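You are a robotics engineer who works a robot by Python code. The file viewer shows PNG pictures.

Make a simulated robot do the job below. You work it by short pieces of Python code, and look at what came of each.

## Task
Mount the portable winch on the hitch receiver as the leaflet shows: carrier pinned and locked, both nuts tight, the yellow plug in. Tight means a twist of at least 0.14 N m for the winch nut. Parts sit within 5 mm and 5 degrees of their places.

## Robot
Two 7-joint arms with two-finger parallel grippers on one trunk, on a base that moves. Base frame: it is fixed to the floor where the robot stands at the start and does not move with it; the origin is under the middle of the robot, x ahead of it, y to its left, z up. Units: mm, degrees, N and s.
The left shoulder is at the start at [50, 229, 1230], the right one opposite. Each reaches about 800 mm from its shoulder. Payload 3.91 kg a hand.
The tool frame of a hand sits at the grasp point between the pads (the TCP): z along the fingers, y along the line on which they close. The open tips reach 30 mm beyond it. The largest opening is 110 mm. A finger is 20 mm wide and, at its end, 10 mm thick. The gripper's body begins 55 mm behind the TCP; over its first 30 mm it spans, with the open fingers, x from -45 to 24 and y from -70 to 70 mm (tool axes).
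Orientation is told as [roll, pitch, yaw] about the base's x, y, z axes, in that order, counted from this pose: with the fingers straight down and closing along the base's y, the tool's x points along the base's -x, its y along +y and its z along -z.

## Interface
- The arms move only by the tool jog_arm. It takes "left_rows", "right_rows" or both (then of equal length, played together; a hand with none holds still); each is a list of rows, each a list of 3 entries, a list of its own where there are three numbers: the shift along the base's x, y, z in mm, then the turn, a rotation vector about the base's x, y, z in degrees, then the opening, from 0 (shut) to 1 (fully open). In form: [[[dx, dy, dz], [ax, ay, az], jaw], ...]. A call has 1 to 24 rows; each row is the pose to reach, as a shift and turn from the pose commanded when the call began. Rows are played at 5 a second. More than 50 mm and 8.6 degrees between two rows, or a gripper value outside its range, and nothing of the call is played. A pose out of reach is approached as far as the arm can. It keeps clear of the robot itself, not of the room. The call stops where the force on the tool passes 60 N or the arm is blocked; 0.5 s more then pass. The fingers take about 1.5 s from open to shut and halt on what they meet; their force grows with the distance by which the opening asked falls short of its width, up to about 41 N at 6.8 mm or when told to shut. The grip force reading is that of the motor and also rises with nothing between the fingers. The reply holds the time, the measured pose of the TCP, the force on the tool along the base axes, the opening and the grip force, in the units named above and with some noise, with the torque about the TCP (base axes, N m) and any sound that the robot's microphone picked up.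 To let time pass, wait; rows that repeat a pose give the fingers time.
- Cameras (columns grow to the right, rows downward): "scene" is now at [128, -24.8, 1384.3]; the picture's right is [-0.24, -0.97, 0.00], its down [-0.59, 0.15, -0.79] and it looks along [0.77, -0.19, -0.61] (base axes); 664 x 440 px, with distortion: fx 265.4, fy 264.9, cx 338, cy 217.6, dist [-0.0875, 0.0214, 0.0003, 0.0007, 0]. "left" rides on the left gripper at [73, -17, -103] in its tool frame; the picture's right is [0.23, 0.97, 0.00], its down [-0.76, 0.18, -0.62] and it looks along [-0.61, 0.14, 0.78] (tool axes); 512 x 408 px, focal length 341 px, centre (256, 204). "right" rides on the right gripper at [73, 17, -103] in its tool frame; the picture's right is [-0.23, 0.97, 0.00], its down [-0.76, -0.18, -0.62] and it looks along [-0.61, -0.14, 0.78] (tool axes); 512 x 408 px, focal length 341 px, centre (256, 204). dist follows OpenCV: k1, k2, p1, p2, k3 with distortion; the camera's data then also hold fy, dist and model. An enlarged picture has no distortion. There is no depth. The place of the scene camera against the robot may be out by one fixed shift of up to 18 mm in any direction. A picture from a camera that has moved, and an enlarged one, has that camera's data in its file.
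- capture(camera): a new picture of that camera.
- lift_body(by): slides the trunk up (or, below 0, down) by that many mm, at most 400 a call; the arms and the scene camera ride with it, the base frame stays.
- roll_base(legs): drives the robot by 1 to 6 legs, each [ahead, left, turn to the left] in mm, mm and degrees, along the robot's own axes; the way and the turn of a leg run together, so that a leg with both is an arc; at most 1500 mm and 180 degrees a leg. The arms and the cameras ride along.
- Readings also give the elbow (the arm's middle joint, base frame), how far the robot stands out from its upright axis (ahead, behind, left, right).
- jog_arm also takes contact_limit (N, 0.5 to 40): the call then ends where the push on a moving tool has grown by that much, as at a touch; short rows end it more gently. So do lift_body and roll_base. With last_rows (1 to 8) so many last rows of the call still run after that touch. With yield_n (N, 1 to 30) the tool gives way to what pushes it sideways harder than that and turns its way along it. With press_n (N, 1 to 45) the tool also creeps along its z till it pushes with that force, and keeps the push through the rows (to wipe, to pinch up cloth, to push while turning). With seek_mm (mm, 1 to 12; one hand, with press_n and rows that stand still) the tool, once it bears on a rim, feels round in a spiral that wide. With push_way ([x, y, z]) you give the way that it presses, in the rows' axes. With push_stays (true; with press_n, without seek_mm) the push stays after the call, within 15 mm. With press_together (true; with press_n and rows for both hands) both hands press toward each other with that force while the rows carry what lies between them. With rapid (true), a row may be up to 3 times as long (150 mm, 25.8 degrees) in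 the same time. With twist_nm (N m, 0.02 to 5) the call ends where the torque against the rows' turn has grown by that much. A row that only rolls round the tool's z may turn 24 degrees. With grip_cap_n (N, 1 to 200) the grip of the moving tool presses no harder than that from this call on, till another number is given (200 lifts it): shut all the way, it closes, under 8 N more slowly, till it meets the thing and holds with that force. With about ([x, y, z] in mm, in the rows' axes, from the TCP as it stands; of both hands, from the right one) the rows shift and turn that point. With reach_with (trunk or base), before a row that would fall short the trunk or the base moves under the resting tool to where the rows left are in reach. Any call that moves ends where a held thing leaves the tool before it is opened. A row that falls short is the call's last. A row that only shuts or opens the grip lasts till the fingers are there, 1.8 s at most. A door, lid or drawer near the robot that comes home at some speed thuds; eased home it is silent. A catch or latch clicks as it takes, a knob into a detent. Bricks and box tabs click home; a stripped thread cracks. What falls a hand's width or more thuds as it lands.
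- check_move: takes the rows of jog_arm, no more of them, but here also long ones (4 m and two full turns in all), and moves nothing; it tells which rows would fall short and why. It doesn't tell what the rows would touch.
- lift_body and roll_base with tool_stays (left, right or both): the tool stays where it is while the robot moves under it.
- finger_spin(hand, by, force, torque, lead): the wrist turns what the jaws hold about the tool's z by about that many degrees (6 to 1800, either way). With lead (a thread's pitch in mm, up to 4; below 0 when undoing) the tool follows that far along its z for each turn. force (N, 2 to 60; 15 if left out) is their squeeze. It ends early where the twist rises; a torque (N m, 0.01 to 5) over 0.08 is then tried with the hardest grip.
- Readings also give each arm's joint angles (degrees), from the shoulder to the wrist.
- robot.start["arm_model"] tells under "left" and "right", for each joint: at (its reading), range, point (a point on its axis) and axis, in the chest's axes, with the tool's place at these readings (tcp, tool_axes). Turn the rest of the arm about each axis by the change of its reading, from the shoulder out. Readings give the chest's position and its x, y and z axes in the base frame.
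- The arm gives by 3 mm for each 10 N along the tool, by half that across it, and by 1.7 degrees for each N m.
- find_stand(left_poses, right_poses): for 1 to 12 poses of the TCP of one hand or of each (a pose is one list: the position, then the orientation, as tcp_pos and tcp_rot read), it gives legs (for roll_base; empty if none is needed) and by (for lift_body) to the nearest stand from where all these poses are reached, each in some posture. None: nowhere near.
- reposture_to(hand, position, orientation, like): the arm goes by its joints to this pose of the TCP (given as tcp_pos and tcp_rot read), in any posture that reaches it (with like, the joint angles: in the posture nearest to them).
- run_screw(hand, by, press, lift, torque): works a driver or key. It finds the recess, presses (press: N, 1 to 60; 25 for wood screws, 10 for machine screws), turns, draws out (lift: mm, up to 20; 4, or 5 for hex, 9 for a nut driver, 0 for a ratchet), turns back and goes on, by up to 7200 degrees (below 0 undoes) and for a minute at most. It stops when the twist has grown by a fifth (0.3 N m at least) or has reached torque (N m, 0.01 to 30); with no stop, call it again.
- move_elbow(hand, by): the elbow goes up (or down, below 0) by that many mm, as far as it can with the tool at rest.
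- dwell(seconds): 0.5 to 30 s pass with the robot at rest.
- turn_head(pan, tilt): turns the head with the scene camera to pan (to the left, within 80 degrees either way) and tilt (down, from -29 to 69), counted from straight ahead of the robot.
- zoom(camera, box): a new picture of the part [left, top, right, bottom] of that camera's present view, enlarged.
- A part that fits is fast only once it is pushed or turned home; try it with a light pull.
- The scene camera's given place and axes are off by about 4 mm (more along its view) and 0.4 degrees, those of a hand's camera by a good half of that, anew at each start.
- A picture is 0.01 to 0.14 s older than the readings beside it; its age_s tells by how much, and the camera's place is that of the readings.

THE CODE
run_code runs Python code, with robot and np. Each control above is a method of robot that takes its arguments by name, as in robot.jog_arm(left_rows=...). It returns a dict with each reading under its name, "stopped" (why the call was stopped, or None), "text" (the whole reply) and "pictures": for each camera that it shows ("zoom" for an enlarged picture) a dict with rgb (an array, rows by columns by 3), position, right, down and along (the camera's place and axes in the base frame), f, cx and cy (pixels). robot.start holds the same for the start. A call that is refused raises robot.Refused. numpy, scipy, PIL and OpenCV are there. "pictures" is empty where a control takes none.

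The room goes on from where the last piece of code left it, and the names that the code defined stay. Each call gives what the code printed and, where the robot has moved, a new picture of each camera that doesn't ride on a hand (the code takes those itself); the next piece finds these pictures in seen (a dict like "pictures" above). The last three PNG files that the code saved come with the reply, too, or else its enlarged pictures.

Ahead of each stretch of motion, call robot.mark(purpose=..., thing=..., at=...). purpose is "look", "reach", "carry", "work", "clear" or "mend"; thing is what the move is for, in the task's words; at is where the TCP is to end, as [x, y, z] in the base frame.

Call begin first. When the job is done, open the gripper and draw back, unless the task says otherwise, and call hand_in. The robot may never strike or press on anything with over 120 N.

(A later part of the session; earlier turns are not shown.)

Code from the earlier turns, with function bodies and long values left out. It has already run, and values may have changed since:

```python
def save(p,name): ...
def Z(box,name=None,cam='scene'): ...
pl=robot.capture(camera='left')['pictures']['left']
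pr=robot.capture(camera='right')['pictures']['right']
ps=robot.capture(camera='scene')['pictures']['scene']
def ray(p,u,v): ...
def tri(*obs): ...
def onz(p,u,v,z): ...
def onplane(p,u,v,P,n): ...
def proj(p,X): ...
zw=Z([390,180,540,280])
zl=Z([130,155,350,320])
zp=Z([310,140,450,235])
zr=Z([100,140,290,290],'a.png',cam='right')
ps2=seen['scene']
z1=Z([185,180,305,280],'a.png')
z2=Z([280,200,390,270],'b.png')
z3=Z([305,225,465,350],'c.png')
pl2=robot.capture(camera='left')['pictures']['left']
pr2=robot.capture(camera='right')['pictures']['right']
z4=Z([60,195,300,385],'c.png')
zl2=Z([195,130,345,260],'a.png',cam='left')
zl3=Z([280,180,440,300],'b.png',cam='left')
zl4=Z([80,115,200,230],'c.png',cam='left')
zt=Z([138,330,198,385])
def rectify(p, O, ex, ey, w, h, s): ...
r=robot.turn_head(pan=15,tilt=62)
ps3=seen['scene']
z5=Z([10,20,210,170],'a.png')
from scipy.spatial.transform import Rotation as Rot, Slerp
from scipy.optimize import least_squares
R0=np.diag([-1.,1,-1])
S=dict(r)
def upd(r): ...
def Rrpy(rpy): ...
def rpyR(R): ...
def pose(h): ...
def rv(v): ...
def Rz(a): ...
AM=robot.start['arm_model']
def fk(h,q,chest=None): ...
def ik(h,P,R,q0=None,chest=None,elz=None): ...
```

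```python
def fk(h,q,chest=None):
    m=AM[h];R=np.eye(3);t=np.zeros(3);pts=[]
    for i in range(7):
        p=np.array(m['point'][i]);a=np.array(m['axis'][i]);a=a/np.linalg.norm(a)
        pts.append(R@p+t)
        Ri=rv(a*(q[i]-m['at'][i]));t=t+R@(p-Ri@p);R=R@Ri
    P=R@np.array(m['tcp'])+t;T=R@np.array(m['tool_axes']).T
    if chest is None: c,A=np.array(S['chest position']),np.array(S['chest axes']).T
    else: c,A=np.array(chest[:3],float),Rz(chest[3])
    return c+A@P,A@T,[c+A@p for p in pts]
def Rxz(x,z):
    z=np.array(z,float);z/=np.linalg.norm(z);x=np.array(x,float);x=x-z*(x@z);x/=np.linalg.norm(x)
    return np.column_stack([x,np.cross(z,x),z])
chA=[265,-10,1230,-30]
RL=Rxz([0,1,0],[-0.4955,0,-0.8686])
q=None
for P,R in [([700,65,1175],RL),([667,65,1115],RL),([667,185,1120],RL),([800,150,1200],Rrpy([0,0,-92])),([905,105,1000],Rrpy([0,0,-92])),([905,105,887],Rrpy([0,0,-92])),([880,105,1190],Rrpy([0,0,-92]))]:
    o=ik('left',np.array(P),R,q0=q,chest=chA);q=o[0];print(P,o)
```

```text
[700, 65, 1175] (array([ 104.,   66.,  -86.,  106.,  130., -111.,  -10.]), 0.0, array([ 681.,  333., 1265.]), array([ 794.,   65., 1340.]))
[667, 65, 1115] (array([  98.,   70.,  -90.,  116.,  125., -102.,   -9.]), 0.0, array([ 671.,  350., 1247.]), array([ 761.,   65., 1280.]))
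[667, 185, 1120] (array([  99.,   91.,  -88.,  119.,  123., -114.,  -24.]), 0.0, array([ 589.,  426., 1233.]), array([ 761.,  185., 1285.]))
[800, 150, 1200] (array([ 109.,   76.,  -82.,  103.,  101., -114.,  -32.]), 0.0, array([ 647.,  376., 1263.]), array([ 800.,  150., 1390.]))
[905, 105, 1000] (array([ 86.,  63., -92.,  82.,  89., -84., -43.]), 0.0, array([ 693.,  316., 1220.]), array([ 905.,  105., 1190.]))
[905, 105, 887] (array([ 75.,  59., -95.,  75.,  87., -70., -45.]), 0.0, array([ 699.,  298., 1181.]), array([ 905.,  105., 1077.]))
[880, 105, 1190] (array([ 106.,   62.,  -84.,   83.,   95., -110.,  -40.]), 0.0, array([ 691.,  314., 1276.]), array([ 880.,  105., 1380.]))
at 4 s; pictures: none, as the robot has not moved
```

```python
for ch in ([265,-10,1230,-30],[265,-10,1283,-30],[265,-10,1283,-20]):
  q=None;print(ch)
  for P,R in [([700,65,1175],RL),([667,65,1115],RL),([667,185,1120],RL),([800,150,1200],Rrpy([0,0,-92])),([905,105,1000],Rrpy([0,0,-92])),([905,105,887],Rrpy([0,0,-92])),([880,105,1190],Rrpy([0,0,-92]))]:
    o=ik('left',np.array(P),R,q0=q,chest=ch,elz=min(1420,P[2]+400));q=o[0];print(P,o)
```

```text
[265, -10, 1230, -30]
[700, 65, 1175] (array([ 149.,   54., -147.,  106.,  145.,  -94.,  -29.]), 0.0, array([ 642.,  320., 1385.]), array([ 794.,   65., 1340.]))
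[667, 65, 1115] (array([ 145.,   59., -147.,  116.,  138.,  -85.,  -24.]), 0.1, array([ 649.,  333., 1357.]), array([ 761.,   65., 1280.]))
[667, 185, 1120] (array([  0., 128., -15., 119., 141., -84., -50.]), 0.0, array([ 563.,  368., 1417.]), array([ 761.,  185., 1285.]))
[800, 150, 1200] (array([ -6., 128.,   8., 103., 127., -82., -47.]), 0.0, array([ 579.,  352., 1421.]), array([ 800.,  150., 1390.]))
[905, 105, 1000] (array([-51., 147.,   3.,  82., 149., -48., -65.]), 0.0, array([ 692.,  202., 1379.]), array([ 905.,  105., 1190.]))
[905, 105, 887] (array([-66., 147.,   5.,  79., 149., -34., -65.]), 11.1, array([ 720.,  185., 1318.]), array([ 893.,  110., 1084.]))
[880, 105, 1190] (array([-29., 137.,  19.,  83., 133., -79., -54.]), 0.0, array([ 638.,  278., 1422.]), array([ 880.,  105., 1380.]))
[265, -10, 1283, -30]
[700, 65, 1175] (array([ 143.,   57., -147.,  109.,  139.,  -88.,  -29.]), 0.0, array([ 655.,  321., 1416.]), array([ 794.,   65., 1340.]))
[667, 65, 1115] (array([ 136.,   60., -147.,  117.,  132.,  -78.,  -25.]), 0.0, array([ 664.,  327., 1390.]), array([ 761.,   65., 1280.]))
[667, 185, 1120] (array([ -3., 117., -14., 120., 130., -82., -44.]), 0.0, array([ 586.,  391., 1417.]), array([ 761.,  185., 1285.]))
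[800, 150, 1200] (array([-12., 117.,  14., 108., 115., -82., -40.]), 0.0, array([ 603.,  375., 1421.]), array([ 800.,  150., 1390.]))
[905, 105, 1000] (array([-59., 143.,   9.,  80., 142., -44., -61.]), 0.0, array([ 709.,  209., 1394.]), array([ 905.,  105., 1190.]))
[905, 105, 887] (array([-66., 147.,   1.,  86., 148., -21., -63.]), 49.0, array([ 720.,  186., 1371.]), array([ 863.,  123., 1114.]))
[880, 105, 1190] (array([-39., 127.,  32.,  87., 119., -80., -46.]), 0.0, array([ 660.,  306., 1424.]), array([ 880.,  105., 1380.]))
[265, -10, 1283, -20]
[700, 65, 1175] (array([ 128.,   44., -132.,   99.,  141.,  -89.,  -32.]), 0.0, array([ 642.,  313., 1416.]), array([ 794.,   65., 1340.]))
[667, 65, 1115] (array([ 128.,   41., -142.,  108.,  140.,  -75.,  -33.]), 0.0, array([ 644.,  304., 1419.]), array([ 761.,   65., 1280.]))
[667, 185, 1120] (array([ 137.,   65., -147.,  113.,  127.,  -90.,  -38.]), 0.1, array([ 585.,  412., 1373.]), array([ 761.,  185., 1285.]))
[800, 150, 1200] (array([ 140.,   54., -138.,   99.,  116.,  -83.,  -41.]), 0.0, array([ 600.,  372., 1420.]), array([ 800.,  150., 1390.]))
[905, 105, 1000] (array([ 108.,   32., -147.,   67.,  128.,  -56.,  -56.]), 0.0, array([ 689.,  242., 1348.]), array([ 905.,  105., 1190.]))
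[905, 105, 887] (array([  91.,   26., -147.,   55.,  132.,  -48.,  -61.]), 0.0, array([ 700.,  211., 1270.]), array([ 905.,  105., 1077.]))
[880, 105, 1190] (array([ 127.,   39., -135.,   76.,  122.,  -80.,  -50.]), 0.0, array([ 648.,  292., 1421.]), array([ 880.,  105., 1380.]))
at 4 s; pictures: none, as the robot has not moved
```

```python
def leg_to(x,y,hd):
    x0,y0,h0=S['robot x, y, heading'];th=hd-h0
    d=Rz(-(h0+th/2))@np.array([x-x0,y-y0,0]);t=np.radians(th)/2
    if abs(t)>1e-4: d=d/(np.sin(t)/t)
    return [round(d[0],1),round(d[1],1),round(th,1)]
def brief(r,h=None):
    out=['t %.1f'%r['t'],'stopped: %s'%r['stopped']]
    for hh in ([h] if h else ['left','right']):
        out.append('%s pos %s rot %s F %s M %s open %s grip %s q %s elbow %s'%(hh,*[r.get(hh+'_'+k) for k in('tcp_pos','tcp_rot','contact_force','moment','opening','gripper_force','joint angles','elbow')]))
    known=('left_','right_','t:','trunk travel','robot x','stands out','chest ','head pan')
    out+= [l for l in r['text'].split('\n') if not l.startswith(known)]
    out.append('base %s chest %s'%(r['robot x, y, heading'],r['chest position']))
    print('\n'.join(out))
robot.mark(purpose='reach',thing='leaflet',at=[656,-153,1267])
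upd(robot.turn_head(pan=20,tilt=38))
L=leg_to(265,-10,-25);print(L)
r=upd(robot.roll_base(legs=[L]));brief(r)
```

```text
[np.float64(76.3), np.float64(283.2), -24.8]
t 8.6
stopped: None
left pos [655.8, -156.0, 1267.1] rot [-0.1, 0.1, -25.0] F [-0.1, 0.0, -0.3] M [-0.01, 0.01, -0.01] open 110.0 grip 0.1 q [122.0, 18.3, -90.3, 86.7, 120.2, -101.0, 71.3] elbow [671.2, 134.8, 1390.2]
right pos [466.9, -430.7, 1142.9] rot [0.0, 0.0, -25.1] F [0.5, -0.2, 0.0] M [0.01, -0.03, -0.01] open 110.0 grip 0.1 q [-22.5, 123.1, 30.3, 121.3, 118.2, -77.8, 43.4] elbow [183.5, -504.8, 1387.6]
base [263.1, -11.5, -24.7] chest [263.5, -13.2, 1228.9]
at 9 s; pictures: scene
```

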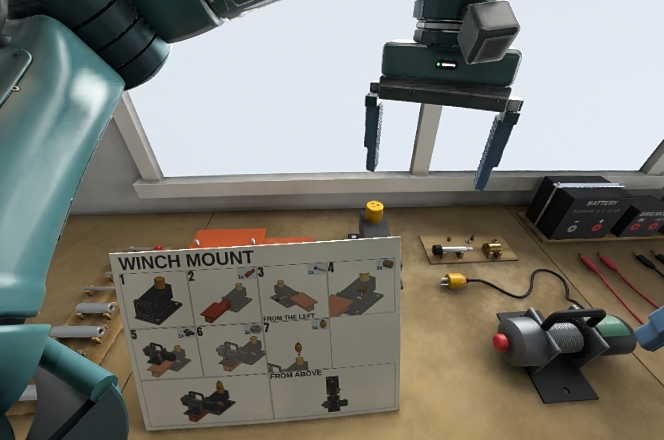

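```python
ps4=seen['scene']
za=Z([262,243,402,330],'a.png');zb_=Z([90,215,420,440],'b.png')
pl4=robot.capture(camera='left')['pictures']['left']; save(pl4,'c.png')
```

```text
at 9 s; pictures: a.png, b.png, c.png
```

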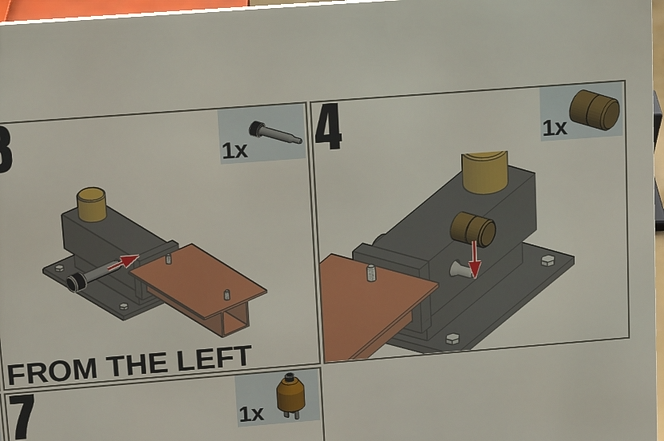

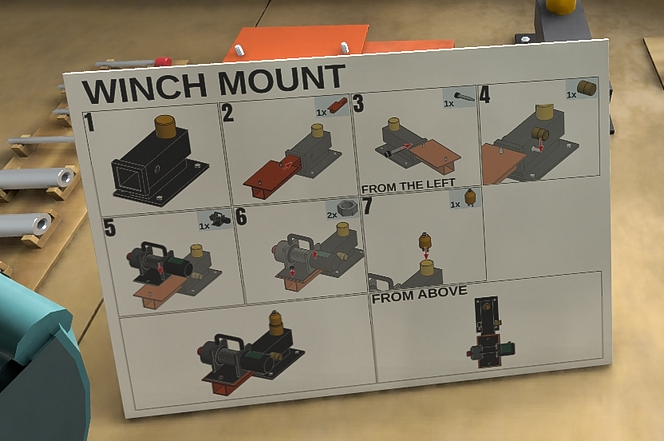

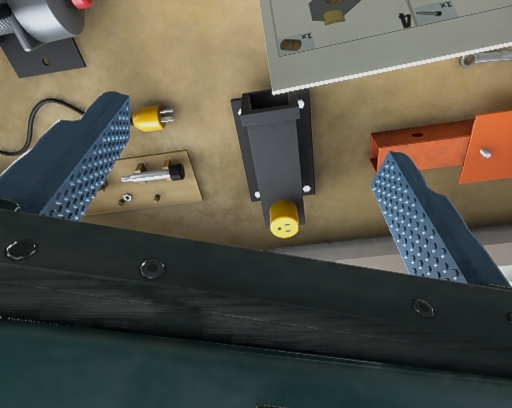

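```python
zc=Z([352,30,512,200],'a.png',cam='left'); zd=Z([200,80,350,245],'b.png',cam='left'); ze=Z([180,215,330,260],'c.png')
print('TR',tri((zb_,609,39),(z4,390,34),(zl,580,17),(pl2,314,224),(pl4,274,93)))
print('TL',tri((zb_,63,73),(zl,53,75),(ps3,129,13)))
print('BR',tri((zb_,610,366),(z4,462,374),(zl,619,336),(pl2,327,3),(pl,114,58)))
print('BL',tri((zb_,125,419),(zl,139,433),(pl,388,119),(ps3,161,162)))
```

```text
TR (array([ 672.3, -147.2, 1124. ]), [3.5, 2.7, 1.0, 2.4, 3.3])
TL (array([ 669.8,  272.2, 1123.9]), [1.1, 0.8, 0.6])
BR (array([ 520.6, -146.8,  860.8]), [1.7, 2.7, 1.3, 4.0, 2.5])
BL (array([519.1, 272.8, 863.1]), [2.3, 0.5, 2.7, 0.7])
at 9 s; pictures: a.png, b.png, c.png
```

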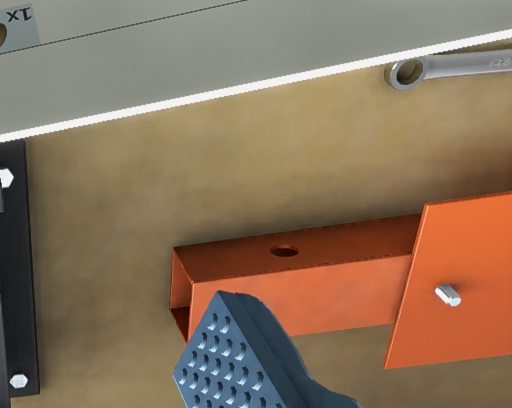

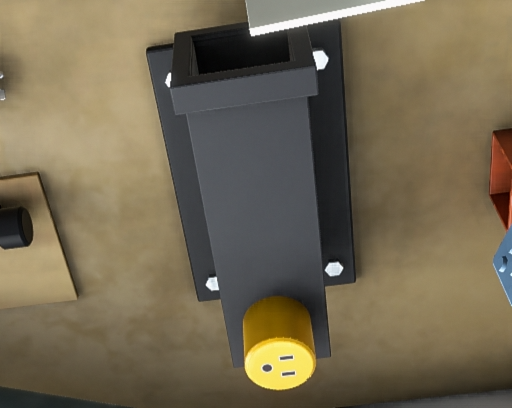

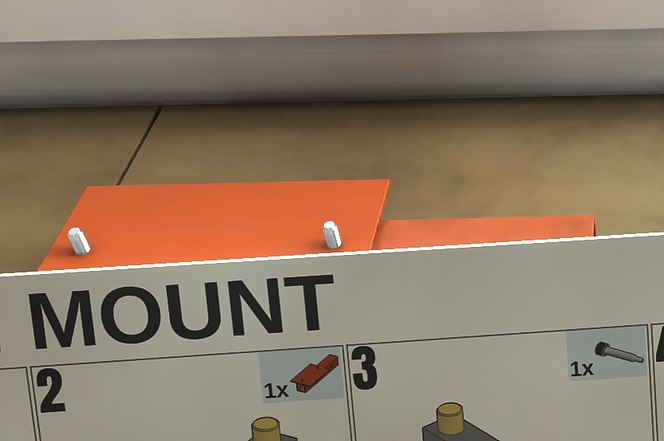

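```python
from scipy.interpolate import PchipInterpolator
def make_rows(h,wps,step=38,astep=7.5,n=None,ease=True,start=None):
    """wps: list of (P,R,jaw); smooth path from the present pose"""
    P0,Rc=pose(h) if start is None else start
    j0=JAW[h]
    Ps=[P0]+[np.array(w[0],float) for w in wps]
    Vs=[np.zeros(3)]+[Rot.from_matrix(w[1]@Rc.T).as_rotvec(degrees=True) for w in wps]
    Js=[j0]+[w[2] for w in wps]
    s=[0]
    for i in range(1,len(Ps)):
        a=np.degrees((Rot.from_rotvec(Vs[i],degrees=True)*Rot.from_rotvec(Vs[i-1],degrees=True).inv()).magnitude())
        s.append(s[-1]+max(np.linalg.norm(Ps[i]-Ps[i-1])/step,a/astep,1e-3))
    f=PchipInterpolator(s,np.column_stack([np.array(Ps)-P0,Vs,Js]))
    N=n or max(1,int(np.ceil(s[-1]*(1.2 if ease else 1))))
    while True:
        u=np.arange(1,N+1)/N
        if ease: u=u-0.35*np.sin(2*np.pi*u)/(2*np.pi)
        X=f(u*s[-1]);Y=np.vstack([np.zeros(7),X])
        dp=np.linalg.norm(np.diff(Y[:,:3],axis=0),axis=1).max()
        rr=Rot.from_rotvec(Y[:,3:6],degrees=True);da=np.degrees((rr[1:]*rr[:-1].inv()).magnitude()).max()
        if (dp<49 and da<8.5) or n: break
        N+=1
    if N>24 and ease: return make_rows(h,wps,step,astep,None,False,start)
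    return [[[round(float(v),2) for v in x[:3]],[round(float(v),3) for v in x[3:6]],float(np.clip(x[6],0,1))] for x in X]
JAW={'left':1.0,'right':1.0}
def go(h,wps,step=38,astep=7.5,n=None,check=True,ease=True,show=True,**kw):
    rows=make_rows(h,wps,step,astep,n,ease)
    assert len(rows)<=24,len(rows)
    if check:
        c=robot.check_move(**{h+'_rows':rows})['text']
        if 'every row is in reach' not in c:
            print('NOT MOVED:',c);return None
    r=upd(robot.jog_arm(**{h+'_rows':rows},**kw));JAW[h]=rows[-1][2]
    if show: print(len(rows),'rows');brief(r,h)
    return r
def cap(h,name=None):
    p=robot.capture(camera=h)['pictures'][h]
    if name: save(p,name)
    return p
LEAF0=dict(TR=np.array([672.3,-147.2,1124]),TL=np.array([669.8,272.2,1123.9]),BR=np.array([520.6,-146.8,860.8]),BL=np.array([519.1,272.8,863.1]))
print('spanner',onz(zc,407,72,862),onz(zc,510,60,862))
sl=np.array([-0.4995,0,-0.866]);RL=Rz(0.3)@Rxz([0,1,0],sl)
Etop=np.array([672.,62.5,1123.5])
pre=Etop-sl*55
robot.mark(purpose='reach',thing='leaflet',at=list(Etop+sl*12))
r=go('left',[(pre,RL,0.4)])
pl5=cap('left','a.png')
```

```text
spanner [783.4 129.1 862. ] [788.8 187.4 862. ]
12 rows
t 11.5
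stopped: None
left pos [698.5, 62.2, 1170.1] rot [-29.7, -0.2, -89.6] F [0.6, -0.3, 0.2] M [0.02, -0.02, -0.01] open 44.2 grip 0.2 q [98.7, 58.3, -81.4, 101.8, 128.3, -112.3, -10.0] elbow [672.5, 327.3, 1255.5]
left joints allow a turn about the tool's z of: [160.0, -190.0]
base [263.1, -11.5, -24.7] chest [264.6, -13.5, 1228.1]
at 11 s; pictures: scene, a.png
```

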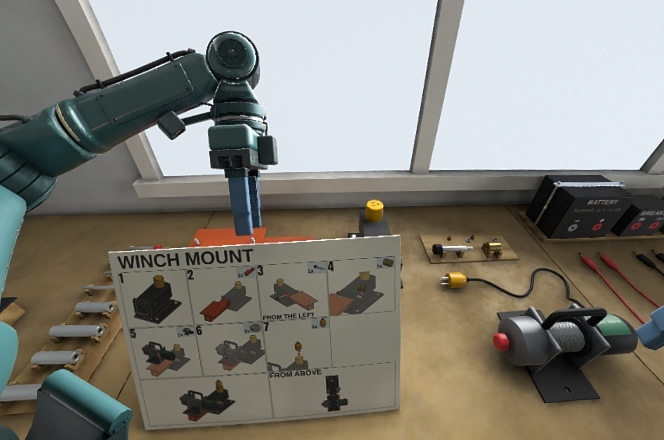

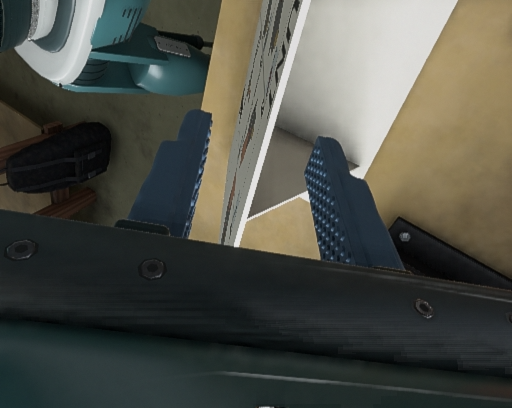

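```python
zf=Z([180,0,480,260],'a.png',cam='left')
print(pl5['position'])
for X in (LEAF0['TR'],LEAF0['BR'],[672,62,1124],[672,0,1124],[712,-147,858],[712,62,858]): print(X,proj(pl5,X))
for uv in [(365,178),(458,0),(275,125),(245,220),(305,195)]: print(uv,onz(pl5,*uv,859),onplane(pl5,*uv,[0,-147,0],[0,1,0]))
```

```text
[ 733.4  135.9 1268.3]
[ 672.3 -147.2 1124. ] [201.8 342. ]
[ 520.6 -146.8  860.8] [225.4 158.6]
[672, 62, 1124] [257.9 126.5]
[672, 0, 1124] [233.9 218. ]
[712, -147, 858] [336.8 216.3]
[712, 62, 858] [411.8  69.8]
(365, 178) [721.5 -73.3 859. ] [ 717.4 -147.   714.8]
(458, 0) [720.4 129.6 859. ] [   152.5   -147.  -17004. ]
(275, 125) [583.2 -60.5 859. ] [ 517.1 -147.   678.8]
(245, 220) [ 579.9 -240.7  859. ] [ 618.1 -147.   960.8]
(305, 195) [ 658.2 -139.3  859. ] [ 656.1 -147.   847.5]
at 11 s; pictures: a.png
```

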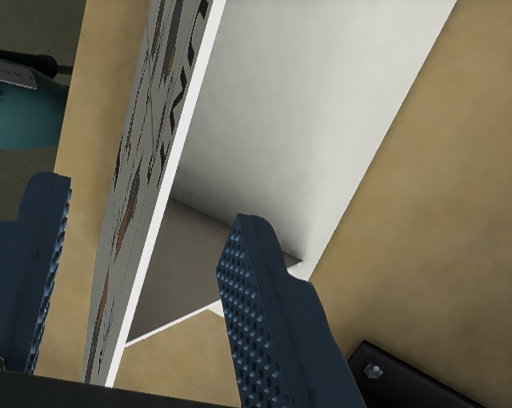

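```python
for uv in [(218,3),(165,190),(109,384)]: print(onz(zf,*uv,1123))
P,R=pose('left');nrm=R[:,1];print(nrm)
E=onz(zf,165,190,1123);off=(E-P)@nrm;print('off',off)
tgt=Etop+sl*10;tgt=tgt+nrm*((E-tgt)@nrm);print(tgt)
r=go('left',[(tgt,RL,0.25)],step=20)
```

```text
[ 677.9  118.8 1123. ]
[ 678.    67.4 1123. ]
[ 677.9  -20.2 1123. ]
[ 0.86862242  0.00433471 -0.49545565]
off 5.5517419923401885
[ 671.80746178   62.52396586 1112.10071217]
4 rows
t 12.8
stopped: None
left pos [673.4, 60.8, 1113.3] rot [-30.1, -0.2, -89.8] F [0.1, 0.8, -0.9] M [0.03, -0.01, -0.01] open 27.0 grip 0.0 q [91.9, 61.8, -83.0, 110.4, 123.9, -104.4, -9.8] elbow [665.4, 343.9, 1235.7]
left joints allow a turn about the tool's z of: [160.0, -190.0]
base [263.1, -11.5, -24.7] chest [264.6, -13.6, 1228.1]
at 13 s; pictures: scene
```

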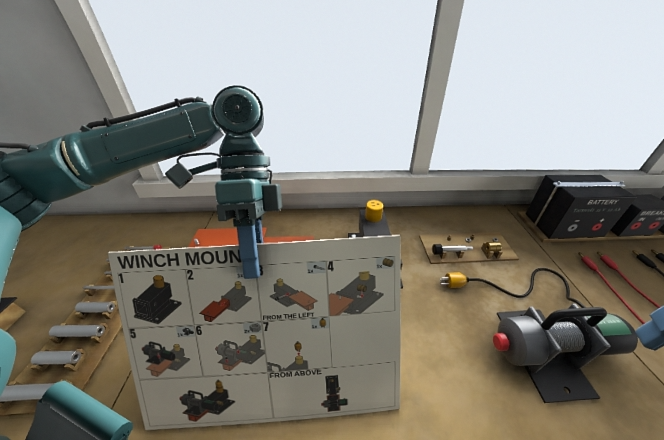

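```python
def grip(h,jaw,**kw):
    r=upd(robot.jog_arm(**{h+'_rows':[[[0,0,0],[0,0,0],jaw]]},**kw));JAW[h]=jaw;brief(r,h);return r
pl6=cap('left','a.png')
r=grip('left',0.0)
pl7=cap('left','b.png')
```

```text
t 13.5
stopped: None
left pos [673.1, 60.9, 1113.4] rot [-30.0, 0.0, -89.9] F [-1.1, 0.8, 0.8] M [-0.08, -0.04, -0.15] open 2.5 grip 40.9 q [92.0, 61.7, -83.0, 110.5, 123.8, -104.6, -9.8] elbow [666.0, 343.5, 1232.9]
left joints allow a turn about the tool's z of: [160.0, -190.0]
base [263.0, -11.5, -24.7] chest [264.5, -13.6, 1228.1]
at 14 s; pictures: scene, a.png, b.png
```

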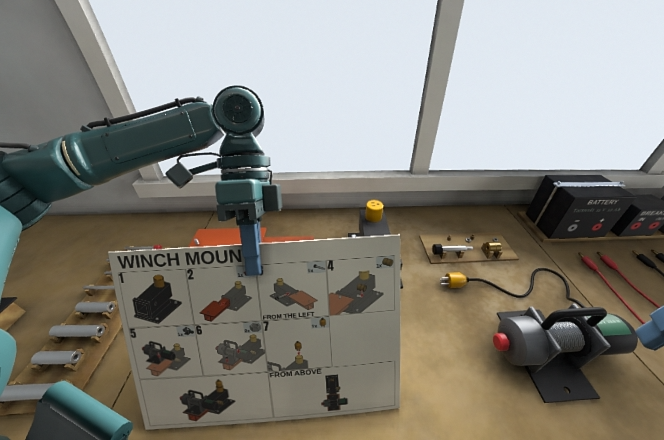

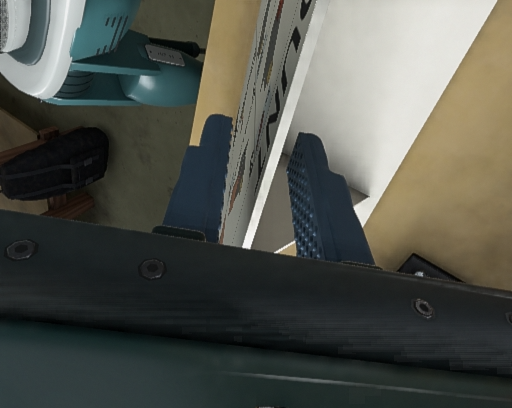

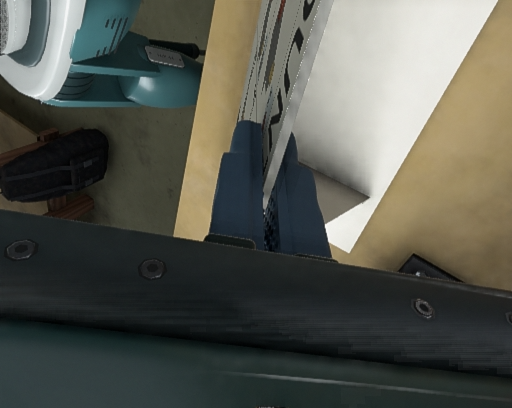

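```python
PgL,RgL=pose('left')
robot.mark(purpose='carry',thing='leaflet',at=list(PgL+[0,120,0]))
r=upd(robot.jog_arm(left_rows=[[[0,0,2],[0,0,0],0],[[0,0,4],[0,0,0],0],[[0,0,6],[0,0,0],0],[[0,0,8],[0,0,0],0],[[0,0,10],[0,0,0],0]],contact_limit=15));brief(r,'left')
pl8=cap('left','a.png')
```

```text
t 15.0
stopped: None
left pos [672.3, 62.1, 1122.8] rot [-30.1, 0.2, -89.7] F [-0.8, -0.4, -2.5] M [0.04, -0.16, -0.06] open 2.5 grip 41.2 q [92.9, 61.4, -82.4, 110.0, 124.9, -105.8, -8.8] elbow [668.0, 341.2, 1238.8]
left joints allow a turn about the tool's z of: [170.0, -190.0]
base [263.0, -11.5, -24.7] chest [264.7, -13.5, 1228.1]
at 15 s; pictures: scene, a.png
```

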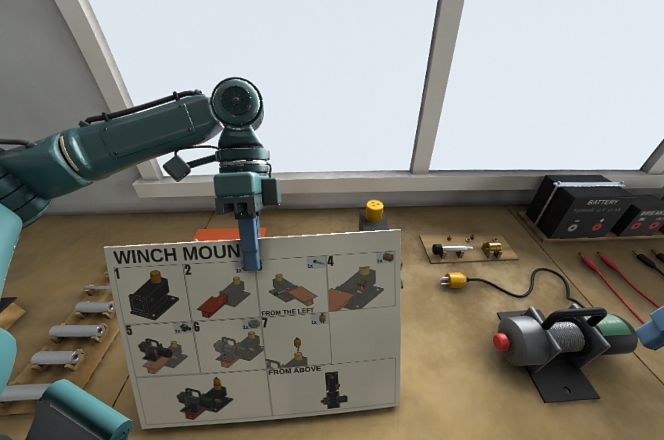

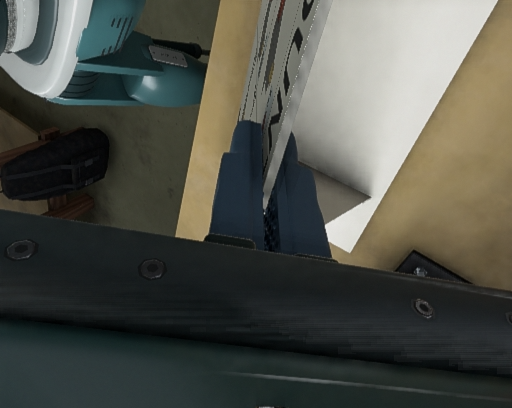

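```python
print([onz(zb_,*uv,861) for uv in [(88,216),(40,268),(20,290)]], [onz(z5,*uv,861) for uv in [(376,356),(452,275)]])
dy=120
r=go('left',[(PgL+[0,dy*0.5,11],RgL,0),(PgL+[0,dy-4,9],RgL,0),(PgL+[0,dy,0.3],RgL,0)],step=20)
```

```text
[array([709.9, 407.9, 861. ]), array([654.7, 424.6, 861. ]), array([634. , 430.6, 861. ])] [array([557.7, 423.2, 861. ]), array([674. , 420.4, 861. ])]
8 rows
t 17.0
stopped: None
left pos [673.4, 180.7, 1114.9] rot [-30.1, 0.1, -89.7] F [0.0, -0.4, -2.8] M [-0.01, -0.17, 0.01] open 2.5 grip 41.0 q [92.0, 81.7, -82.3, 114.0, 121.7, -113.3, -24.1] elbow [594.3, 423.0, 1230.9]
left joints allow a turn about the tool's z of: [140.0, -190.0]
base [263.1, -11.5, -24.7] chest [264.7, -13.3, 1228.3]
at 17 s; pictures: scene
```

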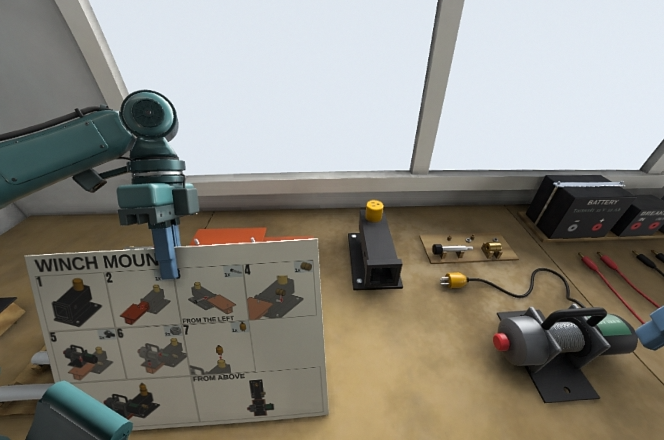

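```python
r=upd(robot.jog_arm(left_rows=[[[0,0,-1.8],[0,0,0],0]]));brief(r,'left')
robot.mark(purpose='clear',thing='leaflet',at=list(pose('left')[0]-sl*55))
r=grip('left',0.35)
PgL2,_=pose('left')
# carrier from pictures
print('plate FR',tri((zc,386,368),(ze,389,179)))
print('stud top',tri((zc,456,301),(ze,330,225)))
print('shank far top',tri((zl3,138,245),(ze,594,215)))
print('shank near top',tri((zl3,171,189),(zc,193,283)))
print('shank near bottom',onz(zc,174,248,858),'plate near',onz(zc,426,204,914), 'plate far back',onz(ze,87,186,914))
```

```text
t 17.6
stopped: None
left pos [673.3, 181.2, 1113.8] rot [-30.2, -0.2, -89.8] F [-0.1, 0.0, -1.8] M [-0.14, -0.29, 0.07] open 2.5 grip 41.5 q [91.7, 81.8, -82.4, 113.9, 121.6, -112.9, -24.7] elbow [593.0, 422.2, 1232.8]
left joints allow a turn about the tool's z of: [140.0, -190.0]
base [263.1, -11.5, -24.7] chest [264.5, -13.6, 1228.4]
t 18.3
stopped: None
left pos [673.4, 182.9, 1112.4] rot [-30.2, -0.2, -89.8] F [0.3, 0.3, 0.1] M [-0.01, 0.0, -0.01] open 38.8 grip 0.1 q [91.7, 81.9, -82.4, 114.2, 121.6, -112.9, -24.6] elbow [592.3, 422.4, 1232.0]
left joints allow a turn about the tool's z of: [140.0, -190.0]
base [263.1, -11.5, -24.7] chest [264.6, -13.6, 1228.3]
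plate FR (array([954.6, 113.9, 922.1]), [2.5, 2.5])
stud top (array([898. , 138.6, 937.1]), [3.1, 3.1])
shank far top (array([915.1, -15.8, 914.1]), [0.1, 0.1])
shank near top (array([880.4,  -4.2, 897.6]), [0.7, 0.7])
shank near bottom [874.3  -5.6 858. ] plate near [844.  125.6 914. ] plate far back [971.  304.5 914. ]
at 18 s; pictures: scene
```

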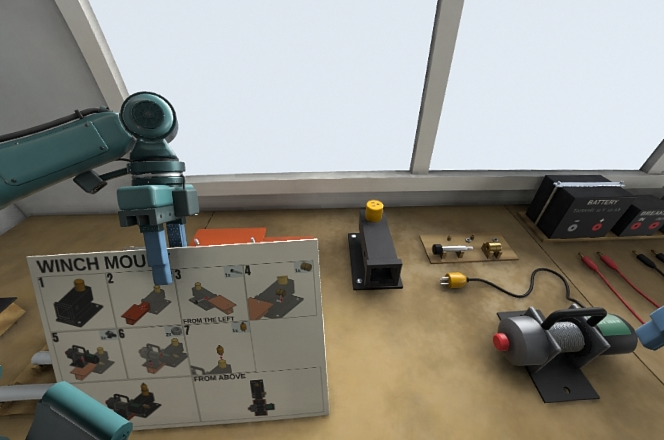

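```python
def segdist(A,B,C,D,n=30):
    t=np.linspace(0,1,n)[:,None];X=A+(B-A)*t;Y=C+(D-C)*t
    return np.linalg.norm(X[:,None]-Y[None],axis=2).min()
edge=(np.array([678,-27,1123.]),np.array([678,393,1123.]))
RC=Rrpy([0,0,-92.9])
for dz in (0,60,100,130):
    q=ik('left',*pose('left'),elz=1232+dz)[0];print('dz',dz,q)
    for P,R in [(PgL2-sl*50,RL),([790,150,1150],Rrpy([-15,0,-91])),([880,110,1080],RC),([904,100,980],RC),([904,100,892],RC),([900,100,1050],RC),([860,60,1200],RC)]:
        o=ik('left',np.array(P,float),R,q0=q);q=o[0];pts=fk('left',q)[2]
        print('  ',np.round(P),o[:3],round(segdist(pts[1],pts[3],*edge)),round(segdist(pts[3],pts[5],*edge)))
```

```text
dz 0 [  91.   82.  -82.  114.  121. -113.  -25.]
   [ 698.  183. 1156.] (array([ 124.,   77., -112.,  106.,  127., -115.,  -28.]), 0.0, array([ 602.,  410., 1271.])) 167 162
   [ 790  150 1150] (array([ 121.,   66., -112.,   94.,  115., -106.,  -37.]), 0.0, array([ 638.,  369., 1296.])) 177 177
   [ 880  110 1080] (array([ 112.,   57., -114.,   84.,  102.,  -86.,  -43.]), 0.0, array([ 671.,  325., 1288.])) 164 166
   [904 100 980] (array([  99.,   52., -116.,   76.,  100.,  -73.,  -46.]), 0.0, array([ 691.,  296., 1252.])) 127 124
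   [904 100 892] (array([  89.,   48., -117.,   70.,   99.,  -63.,  -48.]), 0.0, array([ 699.,  277., 1214.])) 94 89
   [ 900  100 1050] (array([ 106.,   53., -114.,   78.,  102.,  -82.,  -46.]), 0.0, array([ 683.,  305., 1277.])) 150 151
   [ 860   60 1200] (array([ 121.,   48., -109.,   80.,  109.,  -99.,  -38.]), 0.0, array([ 673.,  290., 1337.])) 200 214
dz 60 [ 147.   78. -144.  114.  126. -104.  -31.]
   [ 698.  183. 1156.] (array([ 148.,   72., -141.,  106.,  130., -109.,  -34.]), 0.0, array([ 593.,  407., 1310.])) 207 193
   [ 790  150 1150] (array([ 140.,   60., -138.,   94.,  123.,  -97.,  -43.]), 0.0, array([ 625.,  360., 1345.])) 222 221
   [ 880  110 1080] (array([ 126.,   51., -137.,   84.,  114.,  -76.,  -47.]), 0.0, array([ 664.,  309., 1336.])) 203 202
   [904 100 980] (array([ 111.,   46., -137.,   76.,  114.,  -64.,  -49.]), 0.0, array([ 693.,  275., 1294.])) 165 156
   [904 100 892] (array([  98.,   43., -137.,   70.,  114.,  -55.,  -51.]), 0.0, array([ 706.,  253., 1249.])) 122 112
   [ 900  100 1050] (array([ 119.,   48., -136.,   78.,  115.,  -72.,  -49.]), 0.0, array([ 680.,  287., 1323.])) 187 186
   [ 860   60 1200] (array([ 134.,   43., -131.,   80.,  122.,  -89.,  -43.]), 0.0, array([ 653.,  278., 1385.])) 233 261
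dz 100 [ 149.   77. -147.  114.  126. -103.  -32.]
   [ 698.  183. 1156.] (array([ 150.,   71., -144.,  106.,  131., -108.,  -34.]), 0.0, array([ 592.,  407., 1315.])) 212 196
   [ 790  150 1150] (array([ 141.,   59., -140.,   94.,  124.,  -96.,  -43.]), 0.0, array([ 624.,  358., 1350.])) 225 224
   [ 880  110 1080] (array([ 127.,   50., -139.,   84.,  115.,  -75.,  -47.]), 0.0, array([ 664.,  307., 1340.])) 206 205
   [904 100 980] (array([ 111.,   45., -139.,   76.,  115.,  -63.,  -50.]), 0.0, array([ 693.,  272., 1297.])) 165 155
   [904 100 892] (array([  99.,   42., -139.,   70.,  115.,  -54.,  -51.]), 0.0, array([ 707.,  251., 1251.])) 125 115
   [ 900  100 1050] (array([ 120.,   47., -138.,   78.,  116.,  -71.,  -49.]), 0.0, array([ 679.,  285., 1327.])) 191 189
   [ 860   60 1200] (array([ 135.,   42., -133.,   80.,  123.,  -88.,  -44.]), 0.0, array([ 651.,  277., 1389.])) 236 265
dz 130 [ 149.   77. -147.  114.  126. -103.  -32.]
   [ 698.  183. 1156.] (array([ 150.,   71., -144.,  106.,  131., -108.,  -34.]), 0.0, array([ 592.,  407., 1315.])) 212 196
   [ 790  150 1150] (array([ 141.,   59., -140.,   94.,  124.,  -96.,  -43.]), 0.0, array([ 624.,  358., 1350.])) 225 224
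   [ 880  110 1080] (array([ 127.,   50., -139.,   84.,  115.,  -75.,  -47.]), 0.0, array([ 664.,  307., 1340.])) 206 205
   [904 100 980] (array([ 111.,   45., -139.,   76.,  115.,  -63.,  -50.]), 0.0, array([ 693.,  272., 1297.])) 165 155
   [904 100 892] (array([  99.,   42., -139.,   70.,  115.,  -54.,  -51.]), 0.0, array([ 707.,  251., 1251.])) 125 115
   [ 900  100 1050] (array([ 120.,   47., -138.,   78.,  116.,  -71.,  -49.]), 0.0, array([ 679.,  285., 1327.])) 191 189
   [ 860   60 1200] (array([ 135.,   42., -133.,   80.,  123.,  -88.,  -44.]), 0.0, array([ 651.,  277., 1389.])) 236 265
at 18 s; pictures: none, as the robot has not moved
```

```python
robot.mark(purpose='reach',thing='carrier',at=[904,103,892])
r=go('left',[(PgL2-sl*25,RL,0.35),(PgL2-sl*52+[3,0,0],RL,0.4),([790,155,1150],Rrpy([-15,0,-91]),0.8),([885,112,1075],RC,0.8),([904,100,1000],RC,0.8)],step=32)
pc1=cap('left','a.png')
```

```text
14 rows
t 21.6
stopped: None
left pos [903.6, 100.0, 998.7] rot [0.1, 0.1, -93.2] F [-0.8, 0.0, 1.9] M [0.02, -0.02, 0.0] open 88.3 grip 0.0 q [99.3, 52.3, -112.8, 76.6, 99.2, -76.5, -46.0] elbow [688.8, 299.8, 1259.1]
left joints allow a turn about the tool's z of: [120.0, -220.0]
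base [263.1, -11.5, -24.7] chest [262.8, -12.5, 1229.2]
at 22 s; pictures: scene, a.png
```

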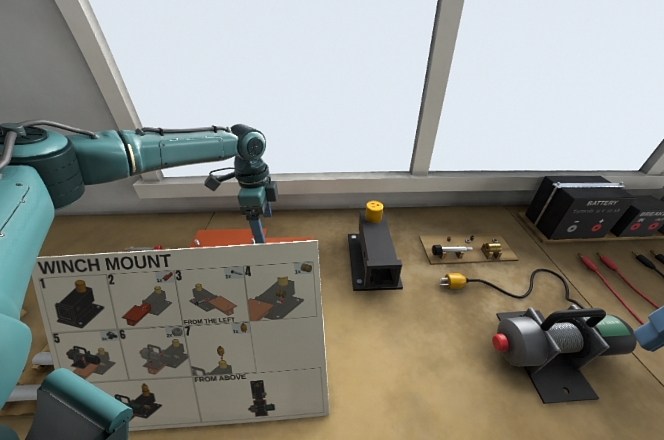

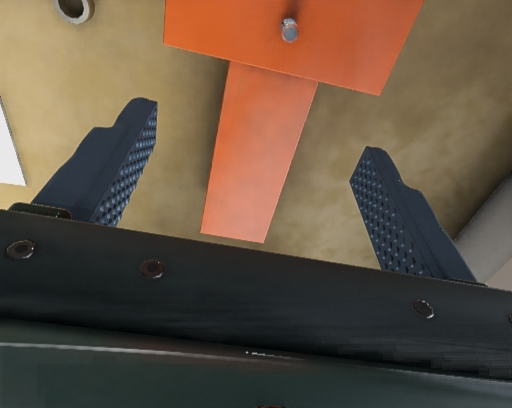

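```python
ps5=seen['scene']
zg=Z([150,0,410,255],'a.png',cam='left'); zh=Z([0,100,150,280],'b.png')
print(proj(ps5,S['left_elbow']),proj(zh,S['left_elbow']),proj(zh,np.array(S['left_elbow'])-[0,0,60]),proj(zh,np.array(S['left_elbow'])-[0,0,80]))
print('plate near',tri((pc1,164,43),(zc,426,204)))
print('plate far',tri((pc1,380,95),(zc,386,368)))
print('stud top',tri((pc1,290,31),(zc,456,301)))
print('tip near',tri((pc1,201,233),(zc,193,283),(zl3,171,189)))
print('tip far',tri((pc1,264,242),(zl3,138,245)))
```

```text
[ 35.5 162.6] [ 94.9 153.9] [178.8 255.3] [202.6 284.2]
plate near (array([848.5, 125. , 910.9]), [3.7, 3.7])
plate far (array([966.4, 119.4, 916.3]), [3.7, 3.7])
stud top (array([909.1, 144.8, 930.1]), [3.3, 3.3])
tip near (array([876.1,  -8.7, 907.1]), [5.1, 3.1, 2.5])
tip far (array([927.3, -12.2, 906.2]), [3.6, 3.6])
at 22 s; pictures: a.png, b.png
```

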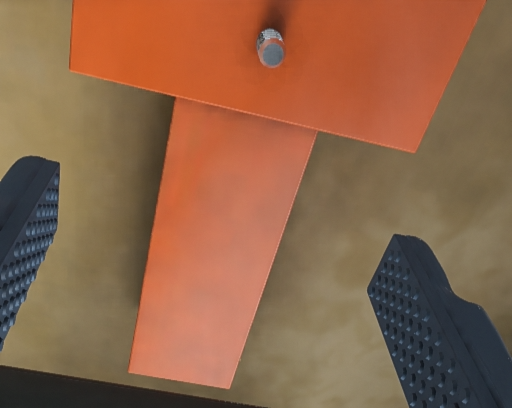

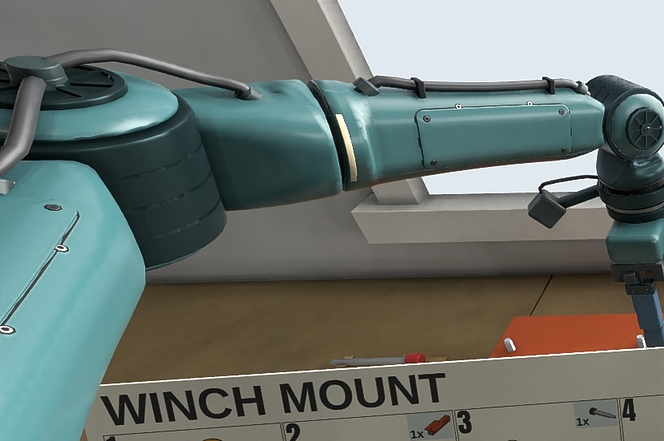

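```python
z6=Z([315,195,445,300],'a.png'); z7=Z([410,220,530,300],'b.png'); z8=Z([470,285,650,415],'c.png')
pr3=cap('right')
```

```text
at 22 s; pictures: a.png, b.png, c.png
```

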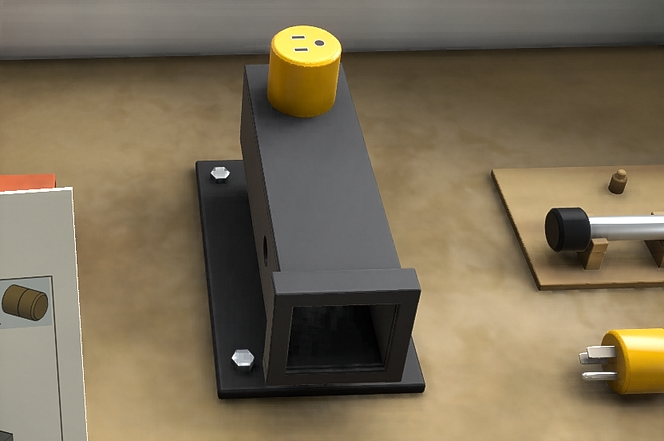

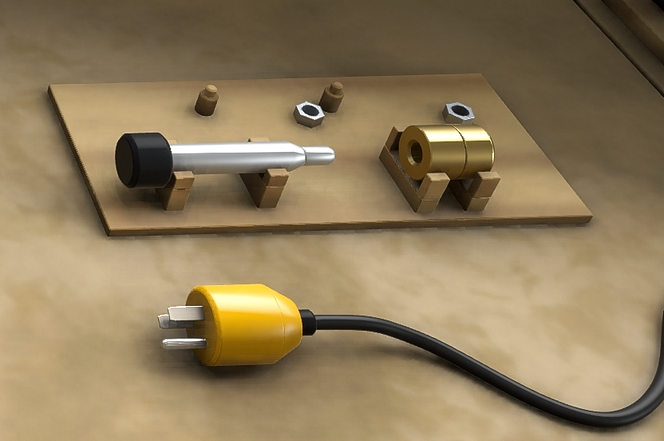

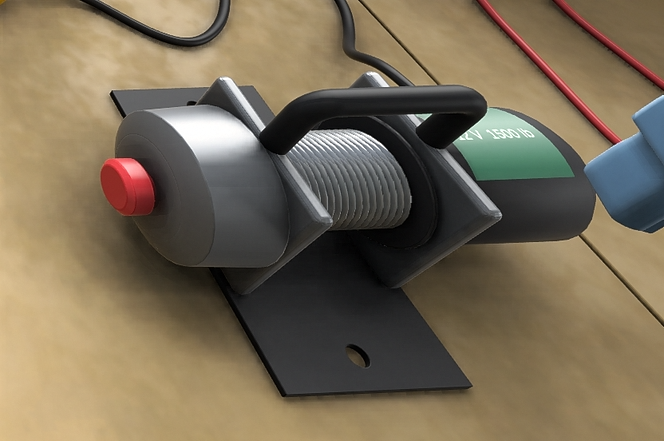

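```python
save(pr3,'a.png')
```

```text
at 22 s; pictures: a.png
```

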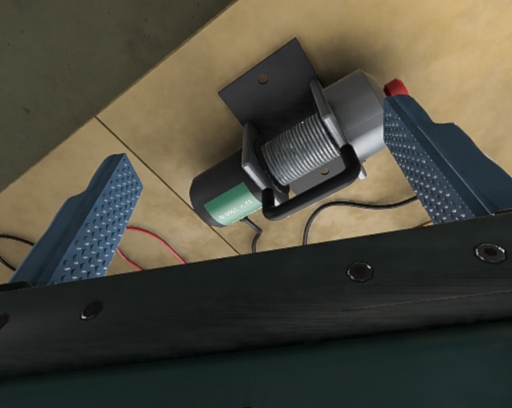

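```python
zr3=Z([190,20,390,230],'a.png',cam='right')
for p in (ps,zl,zw,zp,ps2,z1,z2,z3,z4,zt,ps3,z5,ps4,za,zb_,ze,ps5,zh,z6,z7,z8): p['cam']='scene'
for p in (pl,pl2,zl2,zl3,zl4,pl4,zc,zd,pl5,zf,pc1,zg): p['cam']='left'
for p in (pr,zr,pr2,pr3,zr3): p['cam']='right'
OBS={
'baseFR':[(z1,423,362),(zl2,145,75),(zd,147,48),(z6,424,385)],
'baseBR':[(z1,427,168),(zl2,73,332),(zd,198,301)],
'baseFL':[(z1,219,388),(zl2,349,124),(z6,219,390)],
'baseBL':[(zd,355,282),(z6,196,161),(zc,38,394)],
'boltFR':[(z1,396,337),(zl2,161,119)],
'boltBR':[(z1,403,180),(zl2,100,323)],
'boltBL':[(zd,334,269),(z6,220,173),(zc,19,381)],
'colFR':[(z1,347,262),(zl2,188,172),(zd,171,88),(z6,420,290)],
'colFL':[(z1,202,281),(zl2,340,204),(zd,319,66),(z6,274,293)],
'colBR':[(z1,345,245),(zl2,183,196),(zd,175,114),(z6,415,269)],
'colBL':[(z1,205,264),(zl2,333,229),(zd,317,95),(z6,273,271)],
'colbotR':[(z1,371,355),(zl2,193,88),(z6,401,381)],
'opTR':[(z1,330,279),(zl2,211,165),(z6,400,304)],
'opTL':[(z1,228,293),(zl2,316,187),(z6,292,306)],
'opBR':[(z1,348,346),(zl2,211,102),(z6,386,369)],
'opBL':[(z1,251,358),(zl2,314,124),(z6,286,371)],
'rearL':[(zd,330,356),(z6,246,65)],
'rearR':[(zd,233,367),(z1,359,74)],
'sockG':[(zd,267,368),(z1,303,53),(z6,319.5,43)],
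'sockS1':[(zd,286.5,357.5),(z1,282,60.5),(z6,301,49.5)],
'sockS2':[(zd,288.5,373.5),(z1,284.5,50),(z6,298,37.5)],
'trayFL':[(z2,101,253),(zl4,381,218),(z7,108,231),(zp,281,291),(zd,38,173)],
'trayBL':[(z2,85,113),(zl4,355,376),(z7,48,85),(zp,243,218),(zd,77,299)],
'trayFR':[(z2,595,185),(z7,592,216),(zp,582,256)],
'trayBR':[(z2,534,60),(z7,481,73),(zp,523,189)],
'nut1':[(z2,342,112),(z7,310,110),(zp,410,214)],
'nut2':[(z2,494,97),(z7,460,110)],
'whole1':[(zw,299,355),(zr,168,104),(z3,327,366),(z8,358,356),(pr2,361.5,25),(pr3,263,79)],
'whole2':[(z3,259,176),(pr3,325,171)],
'wFL':[(zw,237,388),(zr,261,61),(z3,252,411),(z8,283,394),(pr3,297,38)],
'wFR':[(zw,387,363),(z3,417,376),(z8,472,386),(pr2,309,18),(pr3,218,94)],
'wBL':[(z8,110,91),(pl4,86,66)],
'cpn':[(zg,70,71),(zc,426,204)],
'cpf':[(zg,415,152),(zc,386,368),(ze,389,179)],
'cstud':[(zg,273,54),(zc,456,301),(ze,330,225)],
'ctn':[(zg,129,372),(zc,193,283),(zl3,171,189)],
'ctf':[(zg,230,388),(zl3,138,245),(ze,594,215)],
'lTR':[(zb_,609,39),(z4,390,34),(zl,580,17),(zl2,391,291),(zd,251,35)],
'lTL':[(zb_,63,73),(zl,53,75),(ps3,129,13)],
'lBR':[(zb_,610,366),(z4,462,374),(zl,619,336),(pl,114,58)],
'lBL':[(zb_,125,419),(zl,139,433),(pl,388,119)],
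}
CAL={c:np.zeros(6) for c in('scene','left','right')}
def cor(p,c=None):
    c=CAL[p['cam']] if c is None else c
    M=np.column_stack([p['right'],p['down'],p['along']]);U,_,Vt=np.linalg.svd(M);M=U@Vt
    q=dict(p);q['position']=np.array(p['position'])+M@c[:3];M2=M@rv(c[3:])
    q['right'],q['down'],q['along']=M2.T;return q
def ba(OBS,verbose=True):
    names=list(OBS);X0=np.array([tri(*[(cor(p),u,v) for p,u,v in OBS[n]])[0] for n in names])
    cams=['scene','left','right'];sig={'scene':np.array([8,8,8,.4,.4,.4]),'left':np.array([2.3,2.3,3,.25,.25,.25]),'right':np.array([2.3,2.3,3,.25,.25,.25])}
    def res(x,det=False):
        C={c:x[6*i:6*i+6] for i,c in enumerate(cams)};X=x[18:].reshape(-1,3);e=[];cache={};D={}
        for n,Xn in zip(names,X):
            for p,u,v in OBS[n]:
                if id(p) not in cache: cache[id(p)]=cor(p,C[p['cam']])
                o,d=ray(cache[id(p)],u,v);w=Xn-o;dist=np.linalg.norm(w)
                s=np.hypot(0.4+dist*0.0008,dist/p['f']*0.9)
                ee=(w-d*(w@d));e.extend(ee/s);D.setdefault(n,[]).append(round(float(np.linalg.norm(ee)),1))
        for c in cams: e.extend(C[c]/sig[c])
        return D if det else np.array(e)
    s=least_squares(res,np.r_[np.concatenate([CAL[c] for c in cams]),X0.ravel()],loss='soft_l1')
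    for i,c in enumerate(cams): CAL[c]=s.x[6*i:6*i+6]
    PT=dict(zip(names,s.x[18:].reshape(-1,3).round(1)));D=res(s.x,True)
    print({c:CAL[c].round(2) for c in cams})
    if verbose:
        for n in names: print(n,PT[n],D[n])
    return PT
PT=ba(OBS)
```

```text
{'scene': array([ 0.14, -7.49,  3.29, -0.18, -0.04,  0.32]), 'left': array([-3.07,  1.15,  1.65, -0.48, -0.11,  0.02]), 'right': array([ 0.44,  1.58,  2.41, -0.21,  0.17, -0.15])}
baseFR [ 773.4 -222.1  867.3] [1.3, 0.2, 0.9, 1.0]
baseBR [ 974.5 -233.6  866. ] [0.6, 0.6, 0.5]
baseFL [ 780.7 -104.7  868.7] [1.2, 2.2, 1.0]
baseBL [ 981.9 -115.1  865.3] [0.4, 0.3, 0.6]
boltFR [ 797.9 -208.3  868.9] [0.2, 0.2]
boltBR [ 961.1 -216.7  867.8] [0.7, 0.5]
boltBL [ 961.7 -129.   871.2] [0.2, 0.4, 0.2]
colFR [ 757.  -199.4  970.7] [0.9, 0.6, 1.1, 0.2]
colFL [ 760.1 -125.6  971.7] [0.5, 1.0, 1.3, 0.6]
colBR [ 769.2 -199.5  973.4] [0.2, 0.5, 0.1, 0.6]
colBL [ 773.  -126.8  974.1] [1.0, 0.8, 0.8, 0.5]
colbotR [ 755.6 -198.8  899.5] [0.2, 0.5, 0.4]
opTR [ 756.  -189.4  962.8] [0.6, 1.0, 0.6]
opTL [ 761.6 -136.   959.4] [0.6, 0.8, 0.5]
opBR [ 755.1 -189.   910.9] [0.9, 0.5, 0.2]
opBL [ 756.8 -135.5  912.7] [0.4, 1.1, 0.8]
rearL [ 956.6 -142.2  968.4] [0.2, 0.2]
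rearR [ 953.8 -205.   967.8] [0.1, 0.1]
sockG [ 921.1 -179.3 1008.5] [0.1, 0.1, 0.2]
sockS1 [ 915.2 -166.9 1008.6] [0.0, 0.0, 0.1]
sockS2 [ 928.3 -167.7 1008.2] [0.1, 0.1, 0.2]
trayFL [ 843.8 -317.5  864.5] [0.6, 0.4, 0.3, 1.1, 0.4]
trayBL [ 954.3 -324.   865. ] [0.9, 0.6, 0.7, 0.7, 0.4]
trayFR [ 831.3 -567.9  863.3] [0.2, 0.1, 0.3]
trayBR [ 940.8 -574.9  863.5] [0.3, 0.3, 0.7]
nut1 [ 912.9 -456.   871.6] [0.3, 0.1, 0.6]
nut2 [ 906.1 -538.9  870.3] [0.1, 0.2]
whole1 [ 516.7 -459.2  863.5] [0.9, 0.8, 0.2, 0.2, 0.8, 0.8]
whole2 [ 666.2 -467.6  863.6] [0.2, 0.3]
wFL [ 504.5 -406.5  861. ] [1.0, 0.4, 1.0, 0.4, 1.9]
wFR [ 498.3 -509.8  862.4] [0.5, 0.7, 0.2, 0.7, 1.4]
wBL [ 682.  -411.9  867. ] [0.2, 0.3]
cpn [849.2 119.4 915.8] [0.2, 0.7]
cpf [966.1 114.  918.5] [0.1, 0.4, 0.2]
cstud [909.  138.8 933.9] [0.1, 0.5, 0.5]
ctn [876.9 -13.1 912.1] [0.2, 0.4, 0.8]
ctf [926.6 -15.7 911.9] [0.2, 0.6, 0.3]
lTR [ 677.1 -149.8 1126.7] [0.8, 1.0, 0.1, 0.2, 0.3]
lTL [ 677.7  271.1 1128. ] [0.1, 0.6, 3.2]
lBR [ 526.  -147.8  862.6] [1.1, 0.2, 0.3, 3.3]
lBL [524.5 270.8 870.1] [0.6, 0.7, 1.3]
at 22 s; pictures: a.png
```

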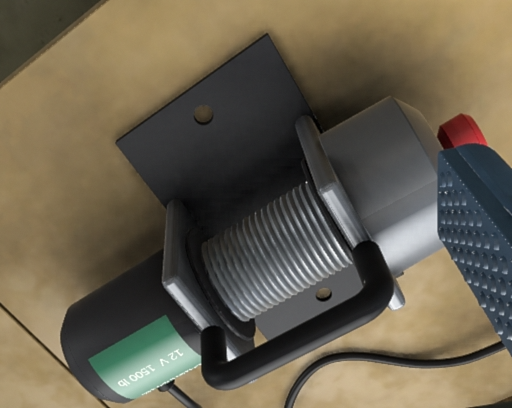

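```python
r=upd(robot.move_elbow(hand='left',by=35));brief(r,'left')
RC=Rrpy([0,0,-92.65])
r=go('left',[([906.5,100.5,940],RC,0.68),([907,100.7,897],RC,0.62)],step=25)
pc2=cap('left','a.png');pc2['cam']='left'
```

```text
t 22.6
stopped: None
left pos [904.0, 99.5, 998.7] rot [0.1, 0.1, -93.2] F [-0.2, 0.1, -0.5] M [0.03, 0.01, -0.01] open 88.3 grip 0.0 q [109.5, 48.0, -131.1, 76.5, 109.9, -68.4, -48.2] elbow [692.3, 284.7, 1290.5]
base [263.0, -11.5, -24.7] chest [264.2, -13.1, 1232.0]
5 rows
t 24.2
stopped: None
left pos [909.1, 100.1, 897.7] rot [-0.1, 0.1, -92.4] F [1.0, 0.0, -0.5] M [0.01, 0.0, 0.0] open 68.1 grip 0.1 q [91.8, 45.8, -123.0, 68.3, 104.1, -61.4, -48.8] elbow [702.4, 271.0, 1223.9]
left joints allow a turn about the tool's z of: [120.0, -220.0]
base [263.0, -11.5, -24.7] chest [264.2, -13.0, 1230.4]
at 24 s; pictures: scene, a.png
```

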